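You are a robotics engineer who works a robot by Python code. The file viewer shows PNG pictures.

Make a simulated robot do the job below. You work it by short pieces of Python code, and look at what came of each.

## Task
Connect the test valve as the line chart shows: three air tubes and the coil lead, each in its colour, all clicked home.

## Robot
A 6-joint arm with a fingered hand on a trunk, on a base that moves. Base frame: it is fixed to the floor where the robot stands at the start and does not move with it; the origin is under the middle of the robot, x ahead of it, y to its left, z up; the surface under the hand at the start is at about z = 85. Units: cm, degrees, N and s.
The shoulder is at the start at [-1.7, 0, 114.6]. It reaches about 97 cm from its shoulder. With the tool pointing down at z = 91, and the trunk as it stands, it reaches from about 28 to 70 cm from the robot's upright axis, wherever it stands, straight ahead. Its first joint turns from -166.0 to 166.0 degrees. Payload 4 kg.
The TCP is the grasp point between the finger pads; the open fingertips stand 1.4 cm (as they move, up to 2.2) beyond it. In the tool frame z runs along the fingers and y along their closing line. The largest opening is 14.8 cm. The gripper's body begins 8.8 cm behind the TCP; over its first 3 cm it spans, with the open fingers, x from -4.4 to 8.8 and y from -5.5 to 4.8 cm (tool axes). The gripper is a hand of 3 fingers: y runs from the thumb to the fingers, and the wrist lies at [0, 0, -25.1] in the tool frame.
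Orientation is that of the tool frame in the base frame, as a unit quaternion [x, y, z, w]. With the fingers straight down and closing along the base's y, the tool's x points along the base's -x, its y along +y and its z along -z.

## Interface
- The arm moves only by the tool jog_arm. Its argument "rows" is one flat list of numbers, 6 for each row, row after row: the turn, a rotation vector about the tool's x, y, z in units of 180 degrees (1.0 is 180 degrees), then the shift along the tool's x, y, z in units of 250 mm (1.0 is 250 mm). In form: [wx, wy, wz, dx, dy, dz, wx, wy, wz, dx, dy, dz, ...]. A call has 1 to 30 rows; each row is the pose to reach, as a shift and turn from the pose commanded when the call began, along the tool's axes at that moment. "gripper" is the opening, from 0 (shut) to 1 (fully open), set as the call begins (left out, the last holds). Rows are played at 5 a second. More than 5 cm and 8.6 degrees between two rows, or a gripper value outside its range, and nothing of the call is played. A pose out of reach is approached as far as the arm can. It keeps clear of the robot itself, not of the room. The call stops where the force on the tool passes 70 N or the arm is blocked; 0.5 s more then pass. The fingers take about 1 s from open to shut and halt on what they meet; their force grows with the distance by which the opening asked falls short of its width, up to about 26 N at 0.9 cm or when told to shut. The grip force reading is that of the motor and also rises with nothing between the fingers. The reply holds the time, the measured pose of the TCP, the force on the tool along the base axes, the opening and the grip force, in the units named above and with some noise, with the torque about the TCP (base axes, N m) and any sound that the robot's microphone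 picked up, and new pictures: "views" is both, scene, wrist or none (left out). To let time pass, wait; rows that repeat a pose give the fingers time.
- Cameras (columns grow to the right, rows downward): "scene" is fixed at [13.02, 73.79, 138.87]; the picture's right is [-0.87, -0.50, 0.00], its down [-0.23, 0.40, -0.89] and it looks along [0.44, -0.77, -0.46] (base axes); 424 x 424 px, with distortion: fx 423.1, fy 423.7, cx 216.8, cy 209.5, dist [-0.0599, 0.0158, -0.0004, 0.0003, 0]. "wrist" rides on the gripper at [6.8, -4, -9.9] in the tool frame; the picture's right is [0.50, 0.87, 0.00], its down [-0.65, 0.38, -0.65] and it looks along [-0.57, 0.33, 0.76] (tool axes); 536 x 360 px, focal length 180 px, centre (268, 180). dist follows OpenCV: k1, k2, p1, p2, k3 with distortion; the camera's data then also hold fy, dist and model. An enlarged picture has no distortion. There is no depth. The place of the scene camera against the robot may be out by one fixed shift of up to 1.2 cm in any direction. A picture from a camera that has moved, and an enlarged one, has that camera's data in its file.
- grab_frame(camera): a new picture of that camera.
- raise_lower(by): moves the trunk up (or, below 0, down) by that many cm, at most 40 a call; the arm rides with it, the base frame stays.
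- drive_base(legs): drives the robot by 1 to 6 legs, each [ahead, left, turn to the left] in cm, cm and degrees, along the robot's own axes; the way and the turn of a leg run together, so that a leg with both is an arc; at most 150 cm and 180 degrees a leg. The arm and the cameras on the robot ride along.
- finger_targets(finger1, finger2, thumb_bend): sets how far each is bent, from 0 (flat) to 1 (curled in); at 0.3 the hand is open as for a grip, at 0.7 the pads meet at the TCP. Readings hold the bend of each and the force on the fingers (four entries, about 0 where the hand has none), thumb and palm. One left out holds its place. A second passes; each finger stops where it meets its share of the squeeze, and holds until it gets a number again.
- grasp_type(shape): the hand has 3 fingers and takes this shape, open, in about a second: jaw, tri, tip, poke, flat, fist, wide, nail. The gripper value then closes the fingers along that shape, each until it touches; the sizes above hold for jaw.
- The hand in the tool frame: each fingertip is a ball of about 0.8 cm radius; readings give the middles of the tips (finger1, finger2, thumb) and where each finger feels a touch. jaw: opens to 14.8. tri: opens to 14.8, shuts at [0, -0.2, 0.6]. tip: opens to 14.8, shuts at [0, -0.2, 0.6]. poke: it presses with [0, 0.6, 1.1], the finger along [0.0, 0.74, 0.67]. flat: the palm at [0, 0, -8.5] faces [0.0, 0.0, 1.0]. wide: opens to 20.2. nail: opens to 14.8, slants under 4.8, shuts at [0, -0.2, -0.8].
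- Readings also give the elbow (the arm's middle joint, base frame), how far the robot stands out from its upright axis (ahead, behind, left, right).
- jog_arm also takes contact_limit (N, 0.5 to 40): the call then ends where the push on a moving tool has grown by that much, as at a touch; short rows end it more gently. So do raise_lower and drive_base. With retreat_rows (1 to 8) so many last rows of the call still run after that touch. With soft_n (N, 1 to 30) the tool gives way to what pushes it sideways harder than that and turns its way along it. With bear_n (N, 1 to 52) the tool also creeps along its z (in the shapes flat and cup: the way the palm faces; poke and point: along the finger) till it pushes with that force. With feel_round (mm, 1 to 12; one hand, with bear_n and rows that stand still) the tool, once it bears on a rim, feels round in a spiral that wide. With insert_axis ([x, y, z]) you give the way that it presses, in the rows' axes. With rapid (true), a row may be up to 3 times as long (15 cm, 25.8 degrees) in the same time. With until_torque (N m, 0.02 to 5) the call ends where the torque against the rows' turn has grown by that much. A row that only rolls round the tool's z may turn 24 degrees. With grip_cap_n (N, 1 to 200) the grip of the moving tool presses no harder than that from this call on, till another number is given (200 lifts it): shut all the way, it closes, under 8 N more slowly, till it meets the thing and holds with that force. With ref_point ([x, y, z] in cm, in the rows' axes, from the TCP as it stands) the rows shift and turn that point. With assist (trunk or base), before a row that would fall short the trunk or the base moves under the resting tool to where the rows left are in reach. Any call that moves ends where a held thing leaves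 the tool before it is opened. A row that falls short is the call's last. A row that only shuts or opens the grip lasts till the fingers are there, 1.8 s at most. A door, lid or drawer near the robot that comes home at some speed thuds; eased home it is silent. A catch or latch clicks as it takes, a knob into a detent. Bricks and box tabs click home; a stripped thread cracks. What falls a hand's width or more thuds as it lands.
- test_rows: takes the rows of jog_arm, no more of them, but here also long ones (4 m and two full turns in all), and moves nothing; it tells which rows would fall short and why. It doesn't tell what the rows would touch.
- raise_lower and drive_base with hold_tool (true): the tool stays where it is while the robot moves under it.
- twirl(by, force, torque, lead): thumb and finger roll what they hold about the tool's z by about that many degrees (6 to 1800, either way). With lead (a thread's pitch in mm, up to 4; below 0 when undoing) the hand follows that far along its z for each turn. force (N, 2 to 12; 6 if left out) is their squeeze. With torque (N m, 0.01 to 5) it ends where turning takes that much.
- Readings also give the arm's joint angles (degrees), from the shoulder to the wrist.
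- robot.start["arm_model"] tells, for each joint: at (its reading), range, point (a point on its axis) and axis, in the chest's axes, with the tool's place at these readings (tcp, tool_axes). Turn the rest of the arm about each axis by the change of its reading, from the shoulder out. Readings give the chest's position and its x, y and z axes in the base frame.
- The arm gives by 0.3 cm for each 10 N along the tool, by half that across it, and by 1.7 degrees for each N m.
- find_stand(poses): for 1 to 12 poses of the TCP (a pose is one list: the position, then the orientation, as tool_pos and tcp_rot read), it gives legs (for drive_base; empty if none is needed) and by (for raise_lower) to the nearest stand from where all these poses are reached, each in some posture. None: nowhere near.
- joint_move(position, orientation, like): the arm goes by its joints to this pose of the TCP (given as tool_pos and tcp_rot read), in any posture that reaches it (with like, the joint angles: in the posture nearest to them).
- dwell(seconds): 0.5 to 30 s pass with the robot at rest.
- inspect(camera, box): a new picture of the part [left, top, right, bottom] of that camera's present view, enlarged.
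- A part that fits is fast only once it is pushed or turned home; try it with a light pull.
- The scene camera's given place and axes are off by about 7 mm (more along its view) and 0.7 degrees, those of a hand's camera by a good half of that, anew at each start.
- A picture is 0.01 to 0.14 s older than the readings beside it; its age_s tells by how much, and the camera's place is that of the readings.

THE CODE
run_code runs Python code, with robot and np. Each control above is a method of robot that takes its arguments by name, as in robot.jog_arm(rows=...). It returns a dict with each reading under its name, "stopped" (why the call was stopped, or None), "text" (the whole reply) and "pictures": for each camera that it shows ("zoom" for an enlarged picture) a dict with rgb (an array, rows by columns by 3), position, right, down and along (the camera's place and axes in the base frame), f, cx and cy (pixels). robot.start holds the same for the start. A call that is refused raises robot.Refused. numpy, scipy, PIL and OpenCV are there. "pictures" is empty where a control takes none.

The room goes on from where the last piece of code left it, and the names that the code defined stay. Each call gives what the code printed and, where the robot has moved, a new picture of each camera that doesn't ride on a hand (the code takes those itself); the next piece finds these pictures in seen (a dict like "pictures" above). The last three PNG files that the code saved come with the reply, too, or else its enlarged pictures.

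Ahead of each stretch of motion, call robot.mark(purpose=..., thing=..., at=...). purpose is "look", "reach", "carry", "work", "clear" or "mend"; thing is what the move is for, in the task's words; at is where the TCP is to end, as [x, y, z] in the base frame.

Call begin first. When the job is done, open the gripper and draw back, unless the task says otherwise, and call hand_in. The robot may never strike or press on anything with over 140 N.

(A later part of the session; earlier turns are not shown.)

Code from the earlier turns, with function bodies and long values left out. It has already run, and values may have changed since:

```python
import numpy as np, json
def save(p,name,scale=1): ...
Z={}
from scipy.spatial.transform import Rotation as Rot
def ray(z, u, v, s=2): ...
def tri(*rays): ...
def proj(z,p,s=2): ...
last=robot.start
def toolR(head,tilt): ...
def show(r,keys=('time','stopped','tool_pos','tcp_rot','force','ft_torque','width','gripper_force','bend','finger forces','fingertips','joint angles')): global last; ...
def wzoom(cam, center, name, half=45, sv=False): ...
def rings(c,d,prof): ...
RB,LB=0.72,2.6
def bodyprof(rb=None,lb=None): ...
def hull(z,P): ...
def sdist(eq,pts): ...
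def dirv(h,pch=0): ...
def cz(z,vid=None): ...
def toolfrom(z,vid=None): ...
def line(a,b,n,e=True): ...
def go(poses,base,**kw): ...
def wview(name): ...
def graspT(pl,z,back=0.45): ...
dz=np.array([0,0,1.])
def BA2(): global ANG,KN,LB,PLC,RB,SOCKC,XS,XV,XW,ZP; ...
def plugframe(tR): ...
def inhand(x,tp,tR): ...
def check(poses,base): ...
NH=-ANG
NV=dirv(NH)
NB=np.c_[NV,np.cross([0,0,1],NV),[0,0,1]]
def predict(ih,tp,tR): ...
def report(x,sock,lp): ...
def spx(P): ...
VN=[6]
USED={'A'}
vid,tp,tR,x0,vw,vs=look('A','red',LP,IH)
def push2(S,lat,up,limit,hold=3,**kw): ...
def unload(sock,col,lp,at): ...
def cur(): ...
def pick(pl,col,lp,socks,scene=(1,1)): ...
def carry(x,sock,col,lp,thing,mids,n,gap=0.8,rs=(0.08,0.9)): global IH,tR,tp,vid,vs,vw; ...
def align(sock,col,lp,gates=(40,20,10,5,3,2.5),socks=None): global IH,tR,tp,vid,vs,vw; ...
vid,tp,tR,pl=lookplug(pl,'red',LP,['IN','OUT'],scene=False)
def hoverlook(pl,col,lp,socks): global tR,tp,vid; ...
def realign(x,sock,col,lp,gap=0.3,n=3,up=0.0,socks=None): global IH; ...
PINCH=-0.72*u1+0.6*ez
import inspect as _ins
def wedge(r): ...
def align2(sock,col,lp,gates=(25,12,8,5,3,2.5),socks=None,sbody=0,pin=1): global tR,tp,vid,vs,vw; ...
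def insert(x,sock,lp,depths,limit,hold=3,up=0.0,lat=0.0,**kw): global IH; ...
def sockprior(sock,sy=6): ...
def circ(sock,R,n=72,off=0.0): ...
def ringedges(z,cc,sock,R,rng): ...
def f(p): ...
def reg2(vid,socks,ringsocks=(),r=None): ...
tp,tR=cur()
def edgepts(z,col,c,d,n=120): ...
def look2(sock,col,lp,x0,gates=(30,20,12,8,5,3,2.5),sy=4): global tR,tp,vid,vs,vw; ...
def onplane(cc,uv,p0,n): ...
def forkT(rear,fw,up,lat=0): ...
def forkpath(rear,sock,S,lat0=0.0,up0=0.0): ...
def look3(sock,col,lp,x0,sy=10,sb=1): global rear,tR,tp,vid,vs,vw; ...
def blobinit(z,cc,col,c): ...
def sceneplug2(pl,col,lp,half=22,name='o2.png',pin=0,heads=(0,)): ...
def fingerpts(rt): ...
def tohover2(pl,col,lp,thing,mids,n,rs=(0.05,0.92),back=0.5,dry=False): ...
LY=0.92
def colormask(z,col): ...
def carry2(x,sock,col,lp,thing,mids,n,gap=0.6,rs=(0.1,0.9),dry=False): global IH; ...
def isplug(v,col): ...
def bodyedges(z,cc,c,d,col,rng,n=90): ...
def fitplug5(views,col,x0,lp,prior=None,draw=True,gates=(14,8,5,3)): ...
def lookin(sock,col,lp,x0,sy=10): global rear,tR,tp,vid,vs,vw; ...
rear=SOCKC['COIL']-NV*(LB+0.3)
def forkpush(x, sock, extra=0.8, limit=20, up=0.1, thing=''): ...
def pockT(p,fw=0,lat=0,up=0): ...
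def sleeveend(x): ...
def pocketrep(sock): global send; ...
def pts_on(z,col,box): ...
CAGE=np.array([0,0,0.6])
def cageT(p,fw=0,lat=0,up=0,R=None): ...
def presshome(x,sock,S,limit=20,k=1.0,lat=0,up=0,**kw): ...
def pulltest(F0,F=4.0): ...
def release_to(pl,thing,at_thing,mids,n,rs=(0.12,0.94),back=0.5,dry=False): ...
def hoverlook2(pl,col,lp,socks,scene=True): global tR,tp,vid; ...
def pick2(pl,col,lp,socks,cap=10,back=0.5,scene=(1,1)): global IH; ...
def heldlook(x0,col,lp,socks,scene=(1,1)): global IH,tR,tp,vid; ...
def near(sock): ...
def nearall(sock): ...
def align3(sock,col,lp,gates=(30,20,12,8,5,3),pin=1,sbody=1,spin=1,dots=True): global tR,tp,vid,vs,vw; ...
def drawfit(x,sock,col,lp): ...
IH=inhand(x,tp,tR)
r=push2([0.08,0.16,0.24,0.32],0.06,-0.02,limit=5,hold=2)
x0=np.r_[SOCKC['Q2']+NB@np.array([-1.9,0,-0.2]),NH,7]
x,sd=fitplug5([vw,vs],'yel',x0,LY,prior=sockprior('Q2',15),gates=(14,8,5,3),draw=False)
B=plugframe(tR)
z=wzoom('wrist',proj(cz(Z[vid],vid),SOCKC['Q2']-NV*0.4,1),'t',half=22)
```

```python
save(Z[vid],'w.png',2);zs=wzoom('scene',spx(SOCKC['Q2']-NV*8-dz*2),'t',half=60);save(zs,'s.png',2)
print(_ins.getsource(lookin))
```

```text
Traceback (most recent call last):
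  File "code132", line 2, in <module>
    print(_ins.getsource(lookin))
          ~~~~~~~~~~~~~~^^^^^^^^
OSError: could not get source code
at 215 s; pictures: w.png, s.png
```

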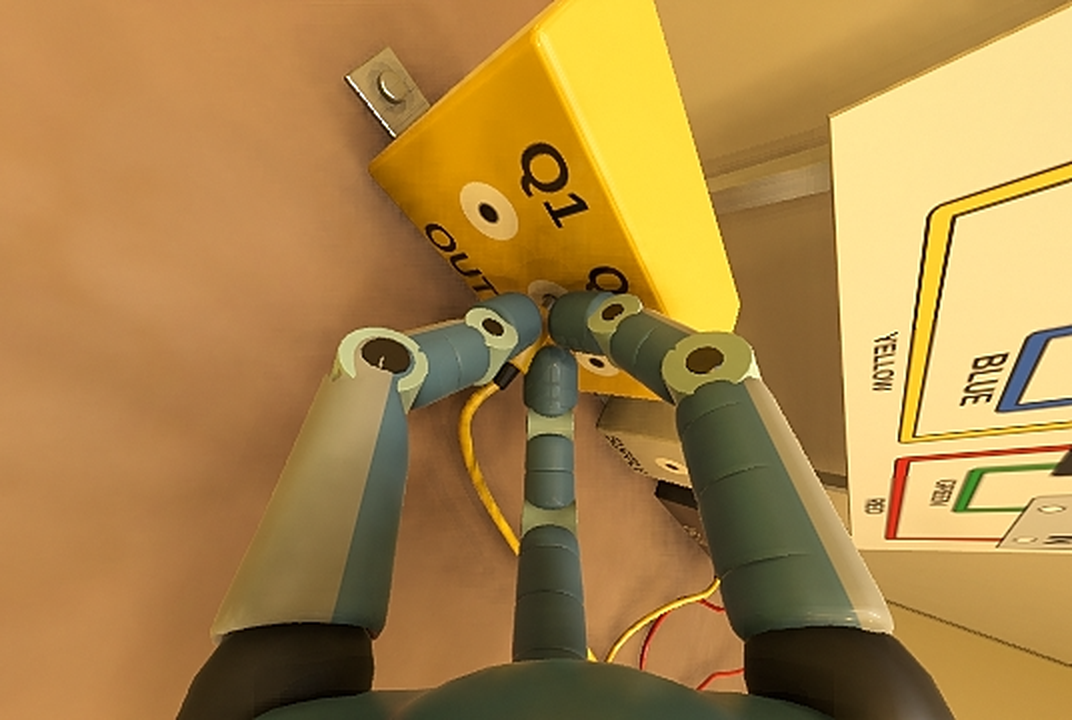

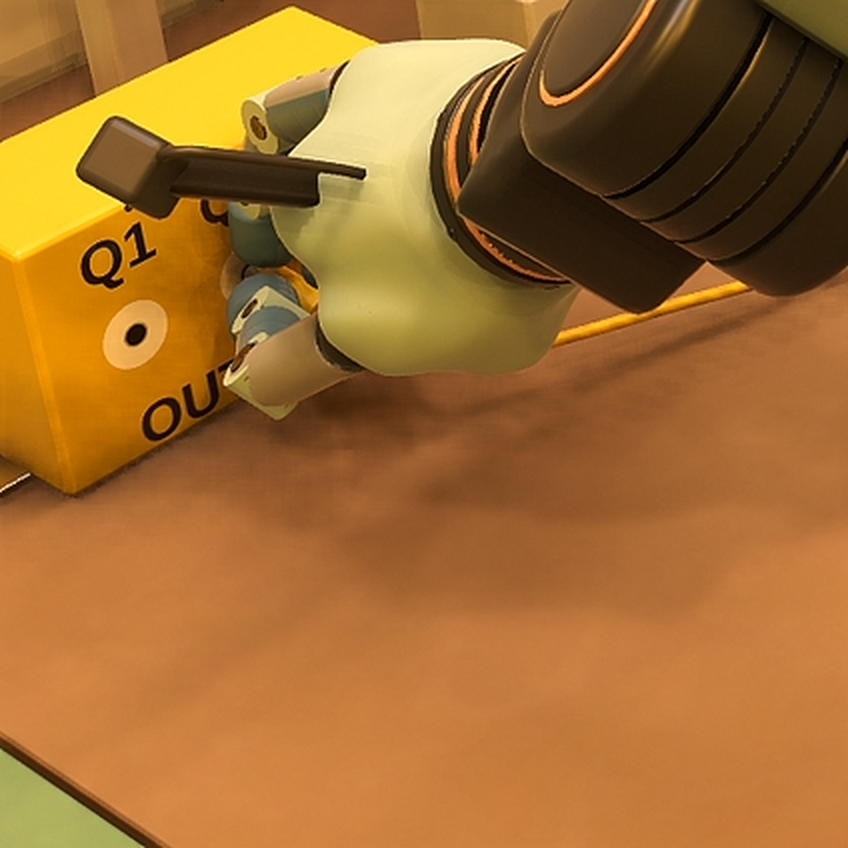

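```python
cw=cz(Z[vid],vid);cs=cz(zs);S0=SOCKC['Q2']
for uv in [(498,388),(472,410),(467,455),(490,510),(517,550)]:
    o,d=ray(cw,*uv);print(uv,[ (NB.T@(o+d*(89.26+h-o[2])/d[2]-S0)).round(1).tolist() for h in (-0.6,-1.2,-2,-3)])
for uv in [(555,340),(650,312),(745,290)]:
    o,d=ray(cs,*uv);print(uv,[ (NB.T@(o+d*(89.26+h-o[2])/d[2]-S0)).round(1).tolist() for h in (-1.5,-2.5,-3.2,-3.9)])
for T_ in (65,70,75,80):
    R_=toolR(NH,T_);e2=np.array([-0.866,0.5,0]);print(T_,[ (NB.T@(R_@(e2*r_+np.array([0,0,z_-0.6])))+np.array([-2.35,-0.1,-0.3])).round(1).tolist() for r_,z_ in ((1.9,0.6),(3.15,-0.85),(4.65,-3.8),(3.6,-8.8))])
```

```text
(498, 388) [[-3.9, -0.3, -0.6], [-3.7, -0.8, -1.2], [-3.3, -1.4, -2.0], [-2.9, -2.1, -3.0]]
(472, 410) [[-5.1, 0.2, -0.6], [-5.0, -0.3, -1.2], [-4.7, -0.8, -2.0], [-4.4, -1.5, -3.0]]
(467, 455) [[-6.4, -0.6, -0.6], [-6.3, -1.1, -1.2], [-6.2, -1.7, -2.0], [-6.0, -2.5, -3.0]]
(490, 510) [[-7.5, -2.7, -0.6], [-7.5, -3.4, -1.2], [-7.5, -4.2, -2.0], [-7.4, -5.2, -3.0]]
(517, 550) [[-8.3, -5.0, -0.6], [-8.3, -5.8, -1.2], [-8.3, -6.8, -2.0], [-8.3, -8.0, -3.0]]
(555, 340) [[-8.4, -4.2, -1.5], [-7.2, -5.1, -2.5], [-6.4, -5.8, -3.2], [-5.5, -6.4, -3.9]]
(650, 312) [[-9.6, -6.9, -1.5], [-8.5, -7.9, -2.5], [-7.7, -8.6, -3.2], [-6.8, -9.2, -3.9]]
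(745, 290) [[-11.1, -9.4, -1.5], [-10.0, -10.4, -2.5], [-9.2, -11.2, -3.2], [-8.4, -11.9, -3.9]]
65 [[-2.8, -1.7, -1.2], [-4.3, -2.8, -1.1], [-7.3, -4.1, -0.5], [-11.6, -3.2, 2.0]]
70 [[-2.7, -1.7, -1.2], [-4.3, -2.8, -1.3], [-7.3, -4.1, -1.0], [-11.8, -3.2, 1.2]]
75 [[-2.6, -1.7, -1.2], [-4.2, -2.8, -1.4], [-7.2, -4.1, -1.4], [-11.9, -3.2, 0.4]]
80 [[-2.5, -1.7, -1.2], [-4.1, -2.8, -1.6], [-7.1, -4.1, -1.8], [-11.9, -3.2, -0.4]]
at 215 s; pictures: none, as the robot has not moved
```

```python
def lookin(sock,col,lp,x0,sy=10,sb=1):
    global vid,tp,tR,vw,vs,rear
    VN[0]+=1;vid='w%d'%VN[0];w=wview(vid)
    reg2(vid,[s for s in near(sock) if s!=sock and s[0]!='Q'],[s for s in nearall(sock)]);tp,tR=toolfrom(w,vid)
    if len(x0)==2: x0=predict(x0,tp,tR)
    z=wzoom('wrist',proj(cz(w,vid),x0[:3]+NV*0.3,1),vid+'p',half=55);zs=wzoom('scene',spx(SOCKC[sock]-NV*2),vid+'s',half=20)
    vw=(z,cz(z,vid),1,0);vs=(zs,cz(zs),sb,0);best=None
    for df in (0,-0.25,0.25):
        xs=np.r_[x0[:3]+NV*df,x0[3:]]
        x,sd=fitplug5([vw,vs],col,xs,lp,prior=sockprior(sock,sy),gates=(30,20,12,8,5,3),draw=False)
        n=0
        for zz,cc,_,_ in (vw,vs):
            q=bodyedges(zz,cc,x[:3],dirv(x[3],x[4]),col,3)
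            if len(q): n+=(np.abs(sdist(hull(cc,rings(x[:3],dirv(x[3],x[4]),bodyprof()))[1],q))<1.5).sum()
        if best is None or n>best[0]: best=(n,x)
    x,sd=fitplug5([vw,vs],col,best[1],lp,prior=sockprior(sock,sy),gates=(4,3),draw=False);report(x,sock,lp);drawfit(x,sock,col,lp)
    rear=x[:3]-dirv(x[3],x[4])*LB/2;B=plugframe(tR)
    print('edges',best[0],'sd',sd,'cage rel',NB.T@(tp+tR@CAGE-(x[:3]-dirv(x[3],x[4])*0.55)),'tips rel centre',[NB.T@(tp+tR@np.array(t)-x[:3]) for t in last['fingertips']])
    return x
def tocage(x,sock,T_,thing,F=4.0,droop=0.0,up=0.08):
    g=x[:3]-dirv(x[3],x[4])*0.55-dz*droop;c0=NB.T@(tp+tR@CAGE-g);R1=toolR(NH,T_);rv=Rot.from_matrix(tR.T@R1).as_rotvec();print('cage from',c0)
    pre=0.045*F   # the hand springs forward by this much when it lets go
    W_=[]
    for bk,la,dn,ro in ((0.0,0.3,0.0,0.0),(0.45,0.9,0.05,0.08),(0.8,1,0.25,0.28),(1,1,0.5,0.52),(1,1,0.75,0.76),(1,1,0.93,0.93),(1,1,1,1)):
        W_.append(((c0[0]*(1-bk)-pre*min(1,0.6+bk),c0[1]*(1-la),c0[2]*(1-dn)+up*dn),ro))
    P=[cageT(g,*w_,R=tR@Rot.from_rotvec(rv*s).as_matrix()) for w_,s in W_];check(P,(tp,tR))
    robot.mark(purpose='reach',thing=thing,at=[float(v) for v in P[-1][0]])
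    return go(P,(tp,tR),gripper=0.15)
r=tocage(x,'Q2',72,'yellow coil lead in Q2')
x=lookin('Q2','yel',LY,x)
```

```text
cage from [0.49 0.16 1.08]
joints min [-27.  61.   0.  70.  45. -47.   6.   0.] max [-26.  65.   0.  76.  75. -32.  33.   0.] step [0. 1. 0. 2. 8. 4. 7. 0.]
every row is in reach
fingertips at the last pose, as now bent (base frame): [[75.3, 24.3, 89.9], [74.6, 23.3, 88.6], [74.9, 25.3, 88.4]]
{'time': 216.7, 'stopped': None, 'tool_pos': [74.53, 24.44, 89.13], 'tcp_rot': [0.791, 0.171, 0.559, 0.183], 'force': [-0.5, -1.0, -0.6], 'ft_torque': [0.03, 0.02, 0.0], 'width': 2.19, 'gripper_force': 0.1, 'bend': [0.64, 0.64, 0.64], 'finger forces': [0.0, 0.4, 0.0, 0.0, 0.0, 0.0], 'fingertips': [[1.73, 0.98, 0.7], [-1.62, 1.02, 0.62], [-0.02, -1.81, 0.59]], 'joint angles': [-26.4, 65.1, 0.0, 75.5, 45.6, -46.7, 32.7]}
extra {'touch': [None, [-1.52, 0.28, 0.64], None], "joints allow a turn about the tool's z of": [140.0, -200.0]}
view w91 [] [ 0.03 -0.01 -0.04 -0.   -0.11 -0.05] prior [ 0.05 -0.02 -0.07 -0.   -0.26 -0.12] cost 1.8
with rings [('Q1', 72), ('Q2', 35), ('Q3', 71)] [-0.07  0.03 -0.04  0.05 -0.15 -0.05] cost 11.3
tip rel [0.3  0.06 0.12] front rel [-0.56 -0.02 -0.22] yaw 5.4 pitch 21.5
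edges 43 sd [0.02 0.02 0.02 0.89 1.06] cage rel [-0.18  0.02  0.59] tips rel centre [array([ 0.02, -0.  ,  2.24]), array([-0.95, -1.73, -0.46]), array([-0.99,  1.52, -0.5 ])]
at 217 s; pictures: scene, o0.png, o1.png
```

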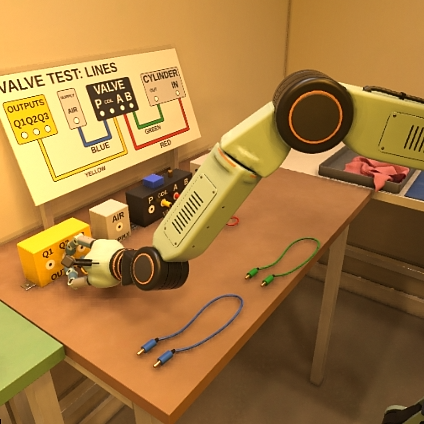

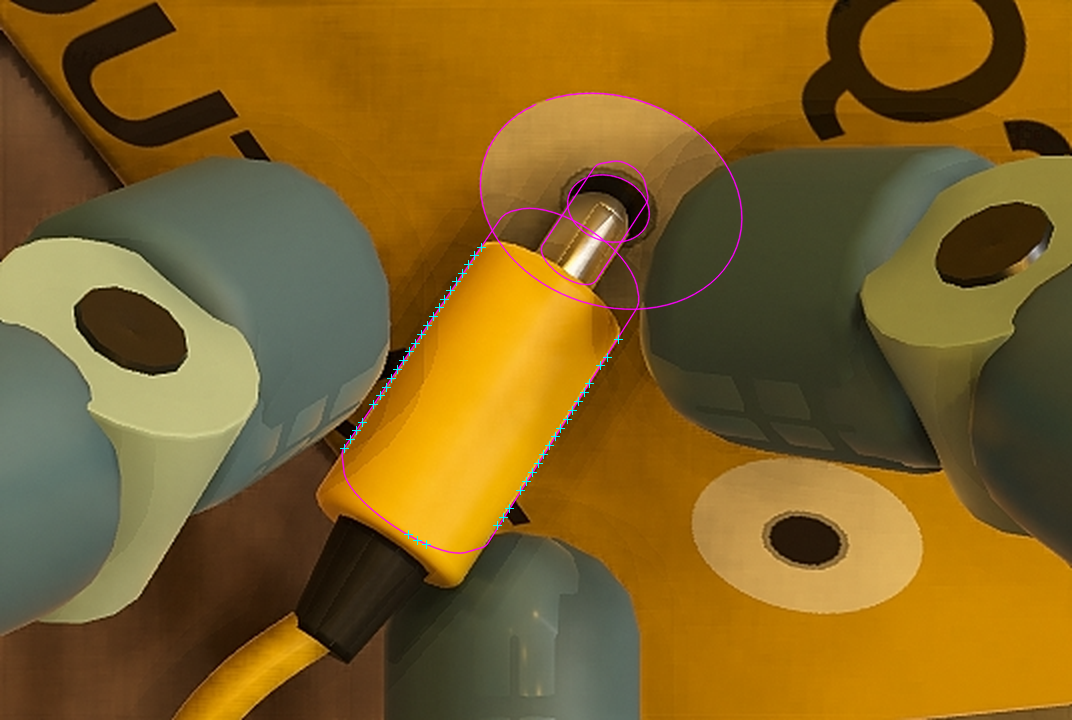

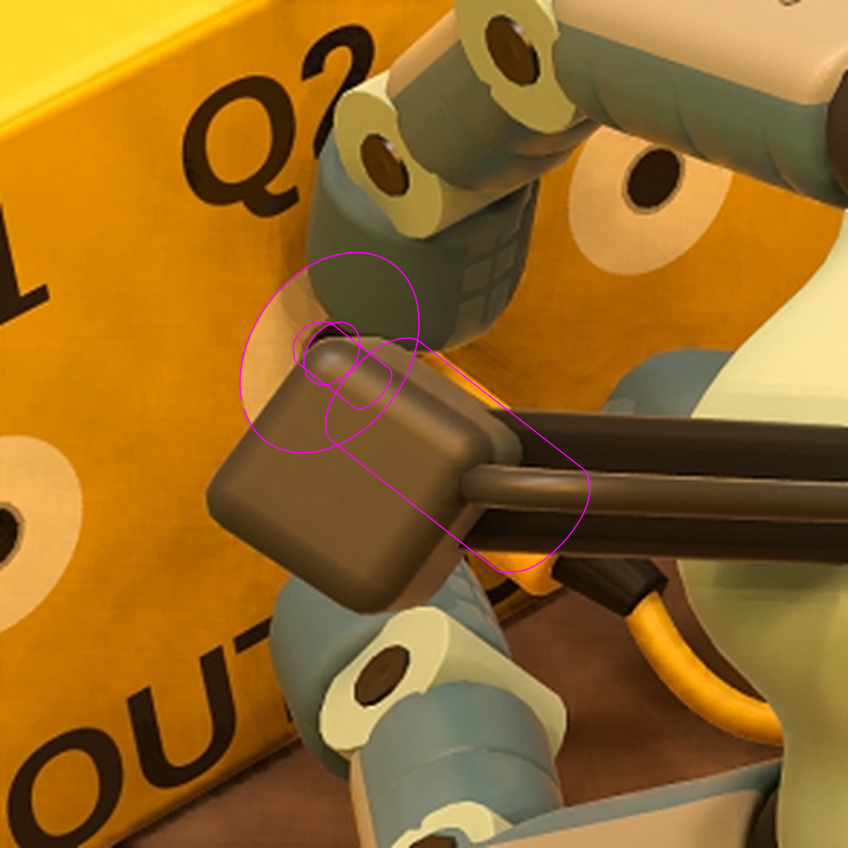

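```python
x0=np.r_[x[:3]-dirv(x[3],x[4])*0.27,x[3:]]
x,sd=fitplug5([vw[:3]+(1,),vs],'yel',x0,LY,prior=lambda x:sockprior('Q2',30)(x)*0.3,gates=(20,14,8,5,3),draw=False);report(x,'Q2',LY);print(sd)
vw=vw[:3]+(1,);drawfit(x,'Q2','yel',LY)
d=dirv(x[3],x[4]);PB=np.c_[d,np.cross(dz,d)/np.linalg.norm(np.cross(dz,d)),np.cross(d,np.cross(dz,d))/np.linalg.norm(np.cross(dz,d))]
print('tips in plug axes',[PB.T@(tp+tR@np.array(t)-x[:3]) for t in last['fingertips']],'touch',PB.T@(tp+tR@np.array(last['touch'][1])-x[:3]))
print('centre rel socket',NB.T@(x[:3]-SOCKC['Q2']))
save(Z[vid],'w.png',2)
```

```text
tip rel [-0.07  0.08  0.05] front rel [-0.9  -0.04 -0.33] yaw 8.0 pitch 24.5
[0.02 0.02 0.01 0.31 0.34]
tips in plug axes [array([1.31, 0.01, 2.05]), array([-0.91, -1.56,  0.09]), array([-0.55,  1.67, -0.11])] touch [-1.   -0.87 -0.17]
centre rel socket [-1.98 -0.19 -0.83]
at 217 s; pictures: o0.png, o1.png, w.png
```

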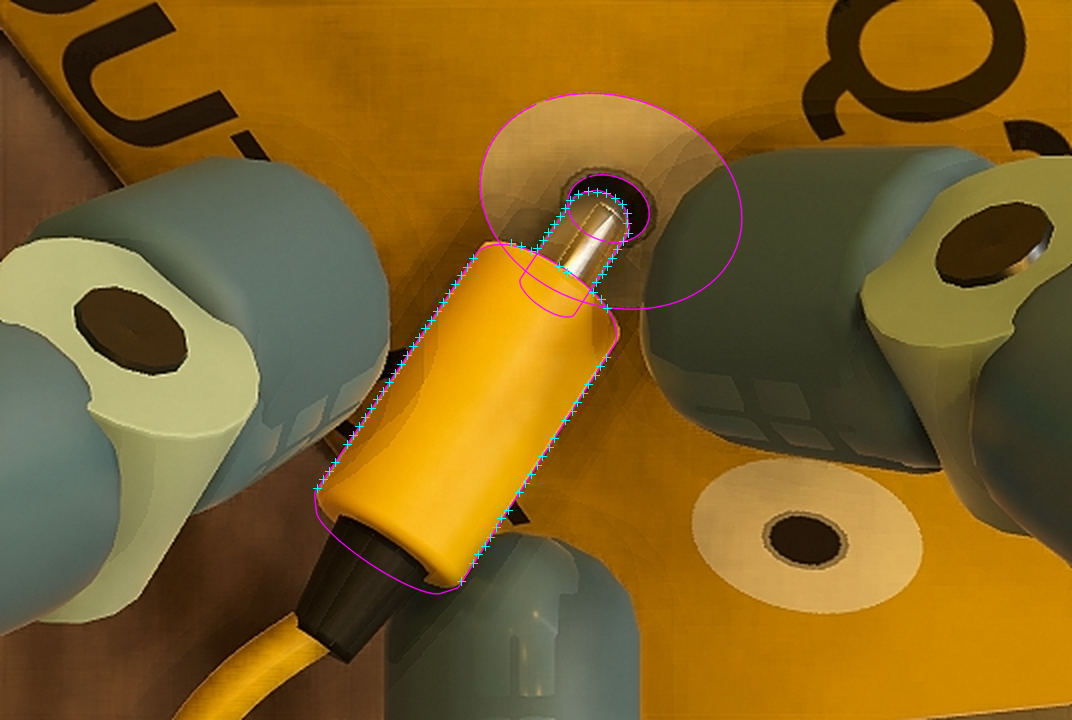

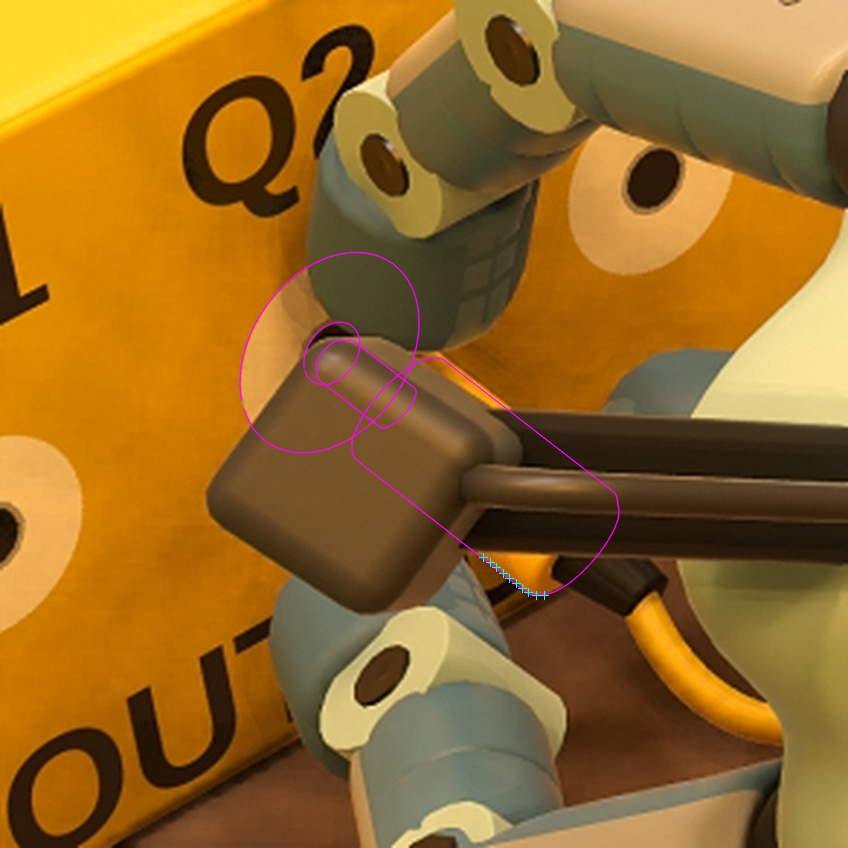

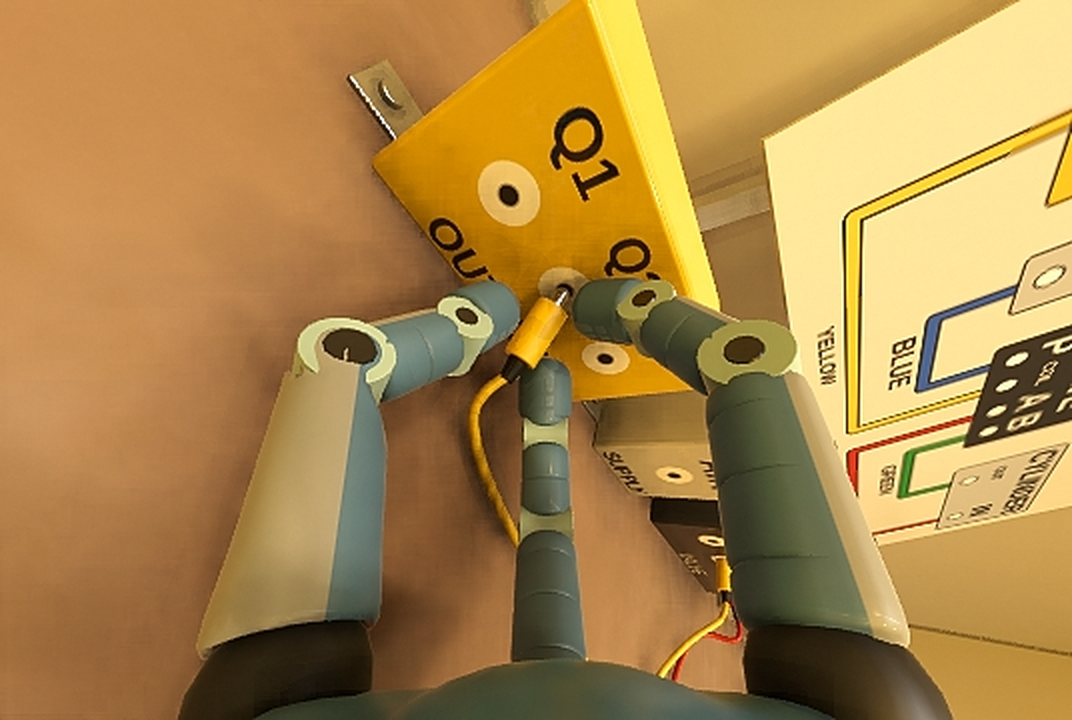

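```python
robot.mark(purpose='mend',thing='yellow coil lead, slid back to the mouth of Q2',at=[float(v) for v in tp])
r=robot.finger_targets(finger2=0.71,thumb_bend=0.71);show(r);print(NB.T@np.array(r['mean force']))
def freelook(sock,col,lp,x0,gates=(40,25,14,8,5,3),pw=0.4,sb=1):
    global vid,tp,tR,vw,vs,IH
    VN[0]+=1;vid='w%d'%VN[0];w=wview(vid)
    reg2(vid,[s for s in near(sock) if s!=sock and s[0]!='Q'],[s for s in nearall(sock)]);tp,tR=toolfrom(w,vid)
    if len(x0)==2: x0=predict(x0,tp,tR)
    z=wzoom('wrist',proj(cz(w,vid),x0[:3]+NV*0.3,1),vid+'p',half=55);zs=wzoom('scene',spx(SOCKC[sock]-NV*2),vid+'s',half=20)
    vw=(z,cz(z,vid),1,1);vs=(zs,cz(zs),sb,0)
    x,sd=fitplug5([vw,vs],col,x0,lp,prior=lambda x:np.r_[(x[:3]-x0[:3])/pw,(x[3:]-x0[3:])/10],gates=gates,draw=False);report(x,sock,lp);print(sd);drawfit(x,sock,col,lp)
    d=dirv(x[3],x[4]);l=np.cross(dz,d);l/=np.linalg.norm(l);PB=np.c_[d,l,np.cross(d,l)]
    print('tips in plug axes',[PB.T@(tp+tR@np.array(t)-x[:3]) for t in last['fingertips']],'tool z in plug axes',PB.T@tR[:,2])
    return x
x=freelook('Q2','yel',LY,np.r_[x[:3]+NB@np.array([0.05,0.1,0.12]),x[3]-3,x[4]-3])
```

```text
{'time': 218.0, 'stopped': None, 'tool_pos': [74.46, 24.53, 89.17], 'tcp_rot': [0.791, 0.173, 0.558, 0.182], 'force': [-1.3, 1.2, -0.4], 'ft_torque': [-0.02, 0.04, 0.05], 'width': 0.66, 'gripper_force': 6.3, 'bend': [0.64, 0.62, 0.7], 'finger forces': [0.0, 5.7, 0.0, 0.0, 7.6, 0.0], 'fingertips': [[1.73, 0.98, 0.7], [-1.63, 1.21, 0.97], [0.04, -0.44, 0.43]], 'joint angles': [-26.5, 65.1, 0.0, 75.6, 45.5, -46.7, 32.7]}
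extra {'mean force': [-0.44, 0.02, -0.03], 'touch': [None, [-1.36, 0.61, 0.96], [-0.49, -0.39, 1.16]]}
[-0.44 -0.02 -0.03]
view w92 [] [ 0.1   0.03 -0.02 -0.    0.01 -0.  ] prior [ 0.16  0.05 -0.04 -0.    0.03 -0.01] cost 0.5
with rings [('Q1', 72), ('Q2', 35), ('Q3', 70)] [ 0.05  0.1  -0.06  0.05 -0.01 -0.02] cost 9.7
tip rel [ 0.19 -0.1  -0.07] front rel [-0.59 -0.31 -0.5 ] yaw 14.6 pitch 27.7
[0.02 0.02 0.01 0.42 0.37]
tips in plug axes [array([1.24, 0.55, 2.3 ]), array([-0.97, -1.14,  0.37]), array([-0.4 ,  1.14,  0.92])] tool z in plug axes [ 0.67 -0.24 -0.7 ]
at 218 s; pictures: scene, o0.png, o1.png
```

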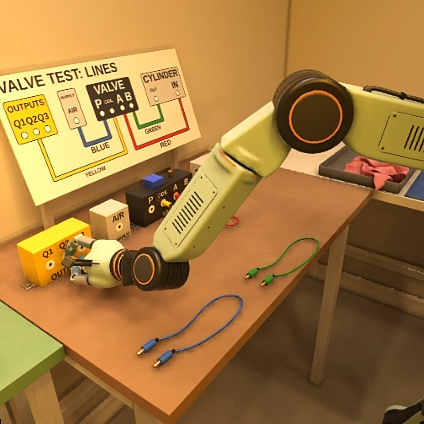

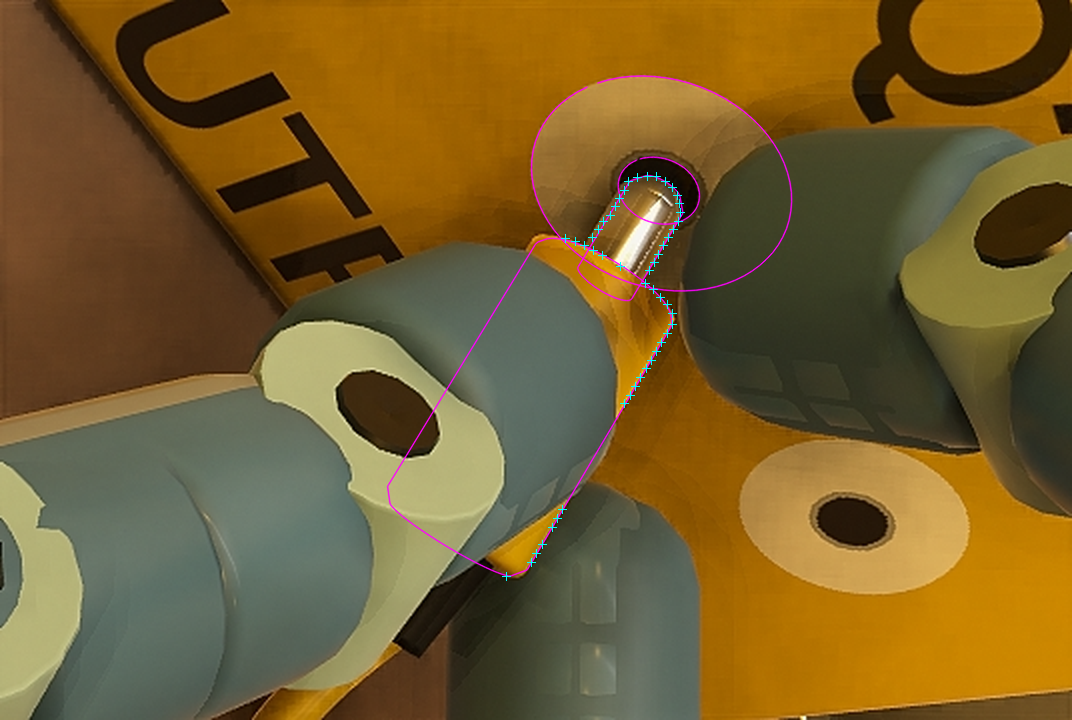

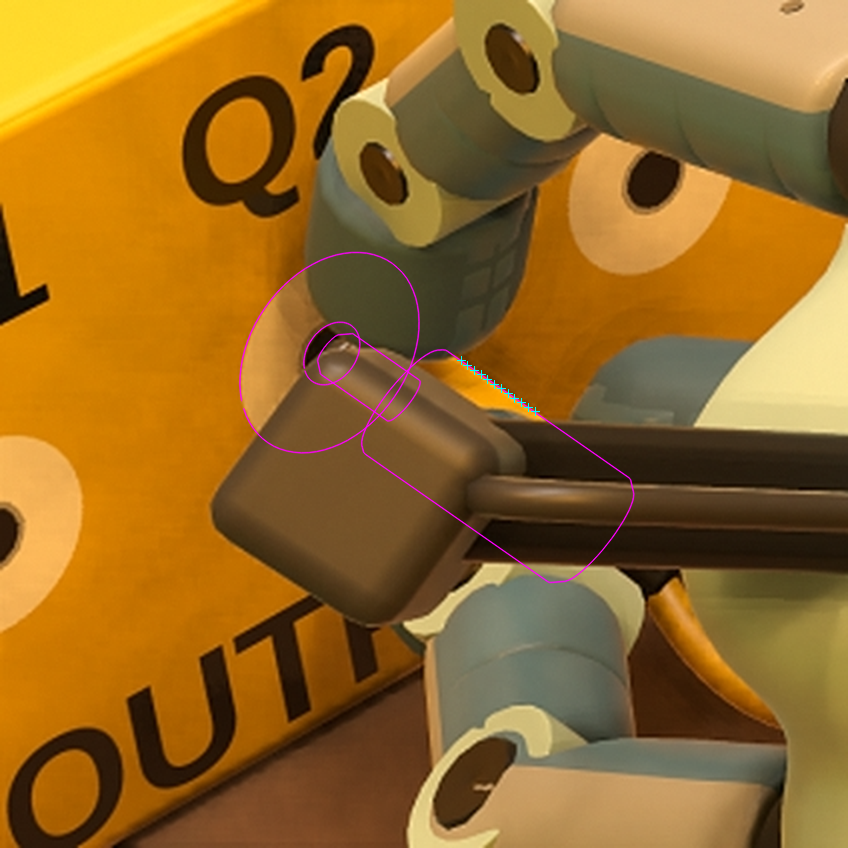

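```python
IH=inhand(x,tp,tR);d=dirv(x[3],x[4]);d1=dirv(x[3],0);ax=np.cross(d,d1);rv=ax/np.linalg.norm(ax)*np.arcsin(np.linalg.norm(ax))
c1=np.array([71.3,22.3,ZP]);c0=x[:3];P=[]
for e,ez_,g in ((0.06,0.08,0.02),(0.2,0.22,0.14),(0.4,0.4,0.34),(0.62,0.56,0.56),(0.82,0.68,0.77),(0.95,0.76,0.93),(1,0.84,1),(1,0.9,1),(1,0.95,1),(1,1.0,1),(1,1.04,1),(1,1.08,1),(1,1.12,1),(1,1.16,1)):
    R_=Rot.from_rotvec(rv*g).as_matrix()@tR;c=c0+(c1-c0)*np.array([e,e,ez_]);P.append((c-R_@IH[0],R_))
check(P,(tp,tR))
robot.mark(purpose='mend',thing='yellow coil lead, second plug, laid down to grip anew',at=[float(v) for v in P[9][0]])
r=go(P,(tp,tR),contact_limit=2.5)
x=freelook('Q2','yel',LY,IH)
print(x)
zs=wzoom('scene',spx(c1),'t',half=40);save(zs,'o1.png',2)
```

```text
joints min [-26.  57.   0.  75.  46. -47. -18.   0.] max [-25.  65.   0.  79.  93. -27.  33.   0.] step [ 0.  2.  0.  1. 12.  5. 13.  0.]
every row is in reach
fingertips at the last pose, as now bent (base frame): [[72.4, 22.9, 87.6], [70.6, 20.9, 85.6], [70.9, 23.2, 86.1]]
{'time': 219.5, 'stopped': 'stopped in row 4: the held thing left the tool; the commanded pose is now the measured one', 'tool_pos': [73.18, 23.97, 88.34], 'tcp_rot': [0.821, 0.187, 0.51, 0.177], 'force': [-0.3, -0.5, 0.2], 'ft_torque': [-0.04, -0.04, 0.05], 'width': 0.8, 'gripper_force': 0.1, 'bend': [0.64, 0.67, 0.71], 'finger forces': [0.1, 0.0, 0.0, 0.1, 0.0, 0.1], 'fingertips': [[1.73, 0.98, 0.7], [-1.1, 0.42, 0.71], [0.06, -0.68, 0.42]], 'joint angles': [-26.2, 62.0, 0.0, 78.4, 50.6, -40.8, 27.4]}
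extra {"joints allow a turn about the tool's z of": [140.0, -200.0], 'stopped in row 4': 'the held thing left the tool; the commanded pose is now the measured one'}
view w93 [] [ 0.05  0.04 -0.21 -0.02 -0.   -0.03] prior [ 0.09  0.07 -0.34 -0.04 -0.   -0.06] cost 2.5
with rings [('Q1', 72), ('Q2', 72), ('Q3', 4)] [ 0.03  0.11 -0.11  0.01 -0.06 -0.12] cost 16.4
tip rel [-1.06 -0.92 -1.17] front rel [-1.89 -1.08 -1.54] yaw 11.0 pitch 23.9
[0.22 0.2  0.19 2.49 7.71]
tips in plug axes [array([1.48, 0.53, 2.47]), array([-0.7 , -0.25,  0.75]), array([-0.3 ,  1.29,  1.11])] tool z in plug axes [ 0.65 -0.18 -0.74]
[74.28 23.36 87.23  5.12 23.91]
at 220 s; pictures: scene, o0.png, o1.png
```

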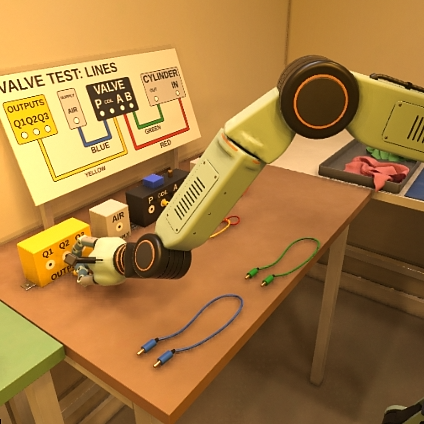

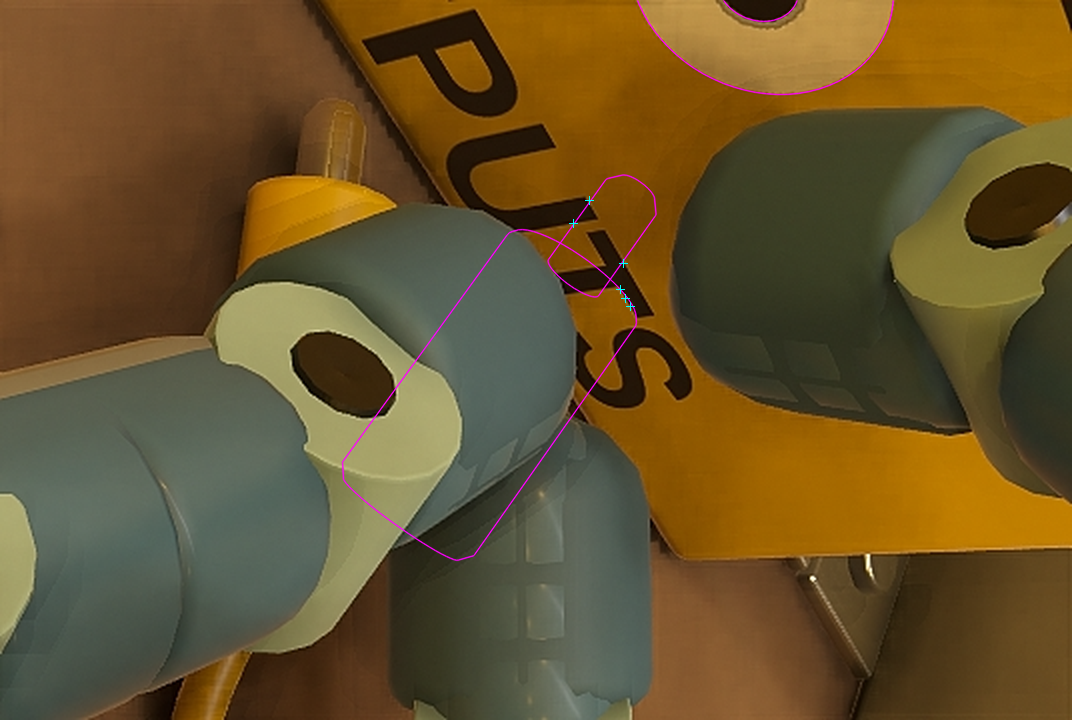

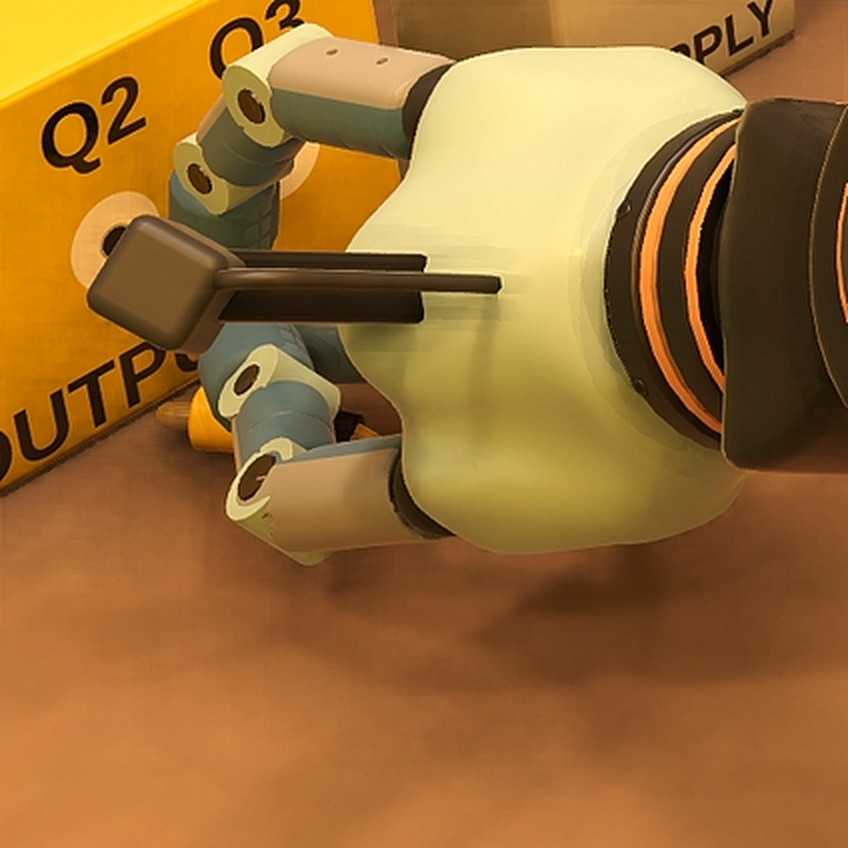

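```python
cw=vw[1];cs=cz(zs)
def onT(cc,uv,h=ZP): o,d=ray(cc,*uv);return o+d*(h-o[2])/d[2]
tipw=onT(cw,(337,105));tips=onT(cs,(162,412));rs_=onT(cs,(362,432));print(tipw,tips,rs_,tri(ray(cw,337,105),ray(cs,162,412)))
tip=(tipw+tips)/2;hd_=np.degrees(np.arctan2(*(tip-rs_)[[1,0]]));c=tip-dirv(hd_)*(LB/2+LY-0.08);print(c,hd_)
z=wzoom('wrist',proj(cz(Z[vid],vid),c,1),'t3',half=55);vw=(z,cz(z,vid),1,1);zs2=wzoom('scene',spx(c),'t4',half=20);vs=(zs2,cz(zs2),1,1)
x,sd=fitplug5([vw,vs],'yel',np.r_[c,hd_,0],LY,prior=lambda x:np.r_[(x[2]-ZP)/0.01,x[4]/0.1],gates=(30,20,12,6,3));print(x,sd)
print('pin tip from face',(SOCKC['Q2']-(x[:3]+dirv(x[3])*(LB/2+LY)))@NV)
```

```text
[76.43 24.87 85.72] [76.4  24.8  85.72] [72.39 23.32 85.72] (array([76.23, 24.97, 85.89]), [0.03, 0.03])
[74.5  24.11 85.72] 20.585894309890485
[74.44 24.1  85.72 20.29 -0.04] [0.01 0.01 0.01 0.31 0.1 ]
pin tip from face 0.9715085649845019
at 220 s; pictures: o0.png, o1.png
```

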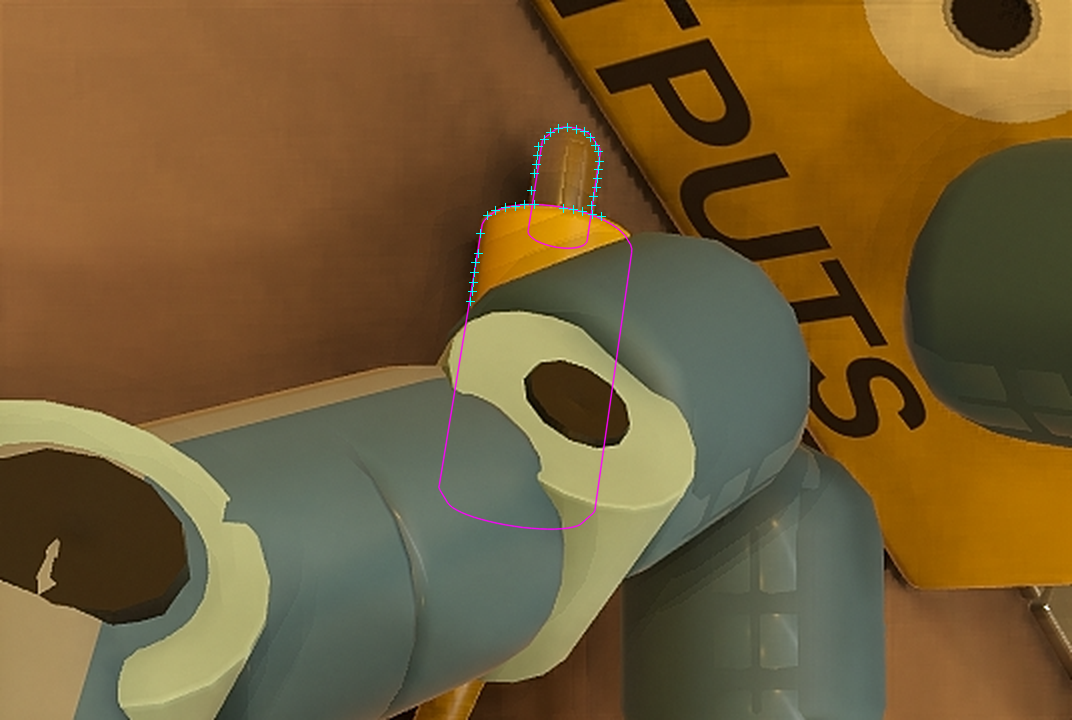

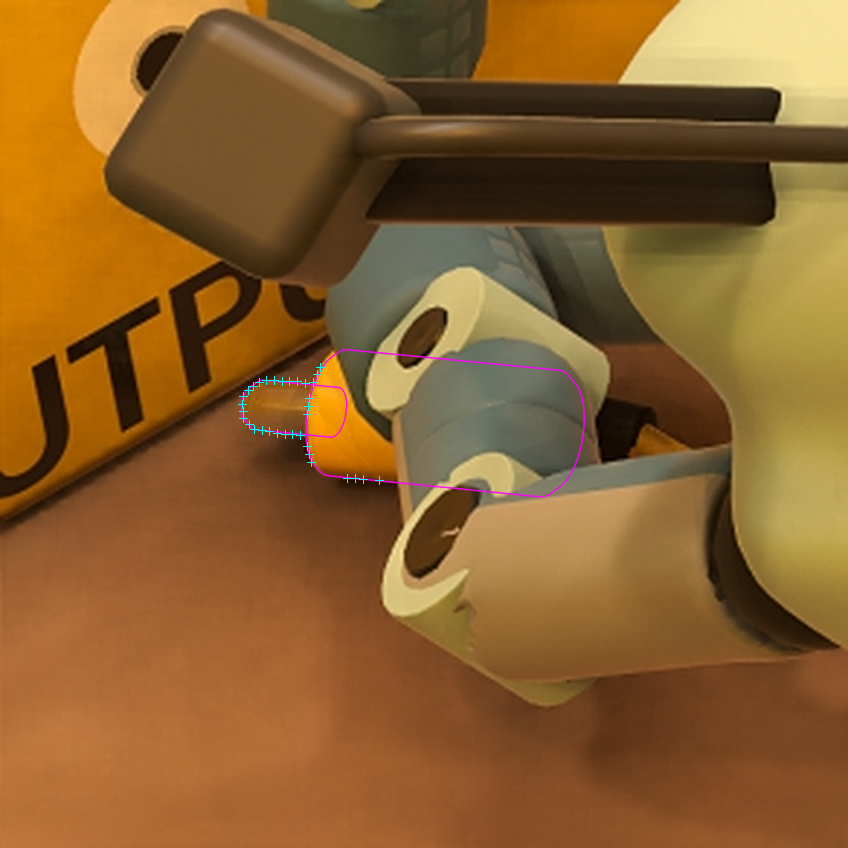

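```python
pl=np.array([x[0],x[1],x[3]]);T=graspT(pl,ZP+0.3+1.7,back=0.5);P=line((tp,tR),T,7);P=[(p+dz*h,R) for (p,R),h in zip(P,(0.1,0.3,0.4,0.35,0.2,0.05,0))];check(P,(tp,tR))
robot.mark(purpose='mend',thing='yellow coil lead, second plug, dropped',at=[float(v) for v in T[0]-dz*1.7])
r=go(P,(tp,tR),gripper=0.135,grip_cap_n=8)
def hoverlook2(pl,col,lp,socks,rings_=()):
    global vid,tp,tR
    VN[0]+=1;vid='w%d'%VN[0];w=wview(vid);obs=reg2(vid,[s for s in socks if s not in USED],rings_)
    tp,tR=toolfrom(w,vid);c=np.r_[pl[:2],ZP]
    z=wzoom('wrist',proj(cz(w,vid),c+dirv(pl[2])*0.3,1),vid+'p');cc=cz(z,vid)
    x,sd=fitplug5([(z,cc,1,1)],col,np.r_[c,pl[2],0],lp,prior=lambda x:np.r_[(x[2]-ZP)/0.01,x[4]/0.1,(x[:2]-c[:2])/0.15,(x[3]-pl[2])/1.0],gates=(30,20,12,6,3));print('plug',x,sd)
    d=dirv(x[3]);B=np.c_[d,np.cross([0,0,1],d),[0,0,1]]
    print('pinch rel',B.T@(tp+tR@PINCH-x[:3]),'tips',[B.T@(tp+tR@np.array(t)-x[:3]) for t in last['fingertips'][1:]])
    return np.array([x[0],x[1],x[3]])
pl=hoverlook2(pl,'yel',LY,[],['Q1','Q2'])
```

```text
joints min [-26.  57.   0.  79.  -8. -40.  28.   0.] max [-16.  61.   0.  82.  49. -18.  64.   0.] step [ 2.  2.  0.  1. 14.  6. 10.  0.]
every row is in reach
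fingertips at the last pose, as now bent (base frame): [[75.5, 24.4, 89.8], [74.4, 23.1, 87.5], [73.9, 24.5, 88.0]]
{'time': 221.2, 'stopped': None, 'tool_pos': [73.95, 23.85, 88.51], 'tcp_rot': [0.803, 0.378, 0.458, 0.041], 'force': [1.1, 0.6, 0.4], 'ft_torque': [0.01, 0.01, -0.03], 'width': 1.88, 'gripper_force': 0.1, 'bend': [0.65, 0.64, 0.65], 'finger forces': [0.0, 0.0, 0.0, 0.0, 0.0, 0.0], 'fingertips': [[1.58, 0.91, 0.58], [-1.63, 0.89, 0.57], [-0.01, -1.77, 0.64]], 'joint angles': [-16.3, 56.9, 0.0, 80.2, -7.2, -17.9, 62.9]}
extra {"joints allow a turn about the tool's z of": [110.0, -230.0]}
view w94 [] [ 0.1   0.09 -0.13 -0.01  0.01  0.05] prior [ 0.16  0.14 -0.2  -0.02  0.03  0.13] cost 1.9
with rings [('Q1', 72), ('Q2', 27)] [ 0.09  0.06 -0.07  0.04 -0.02  0.02] cost 9.4
plug [74.48 24.04 85.72 22.36 -0.03] [0.01 0.   0.01 0.12 0.1 ]
pinch rel [-0.57 -0.01  1.98] tips [array([-0.8 , -1.59,  1.81]), array([-0.58,  1.52,  1.81])]
at 221 s; pictures: scene, o0.png
```

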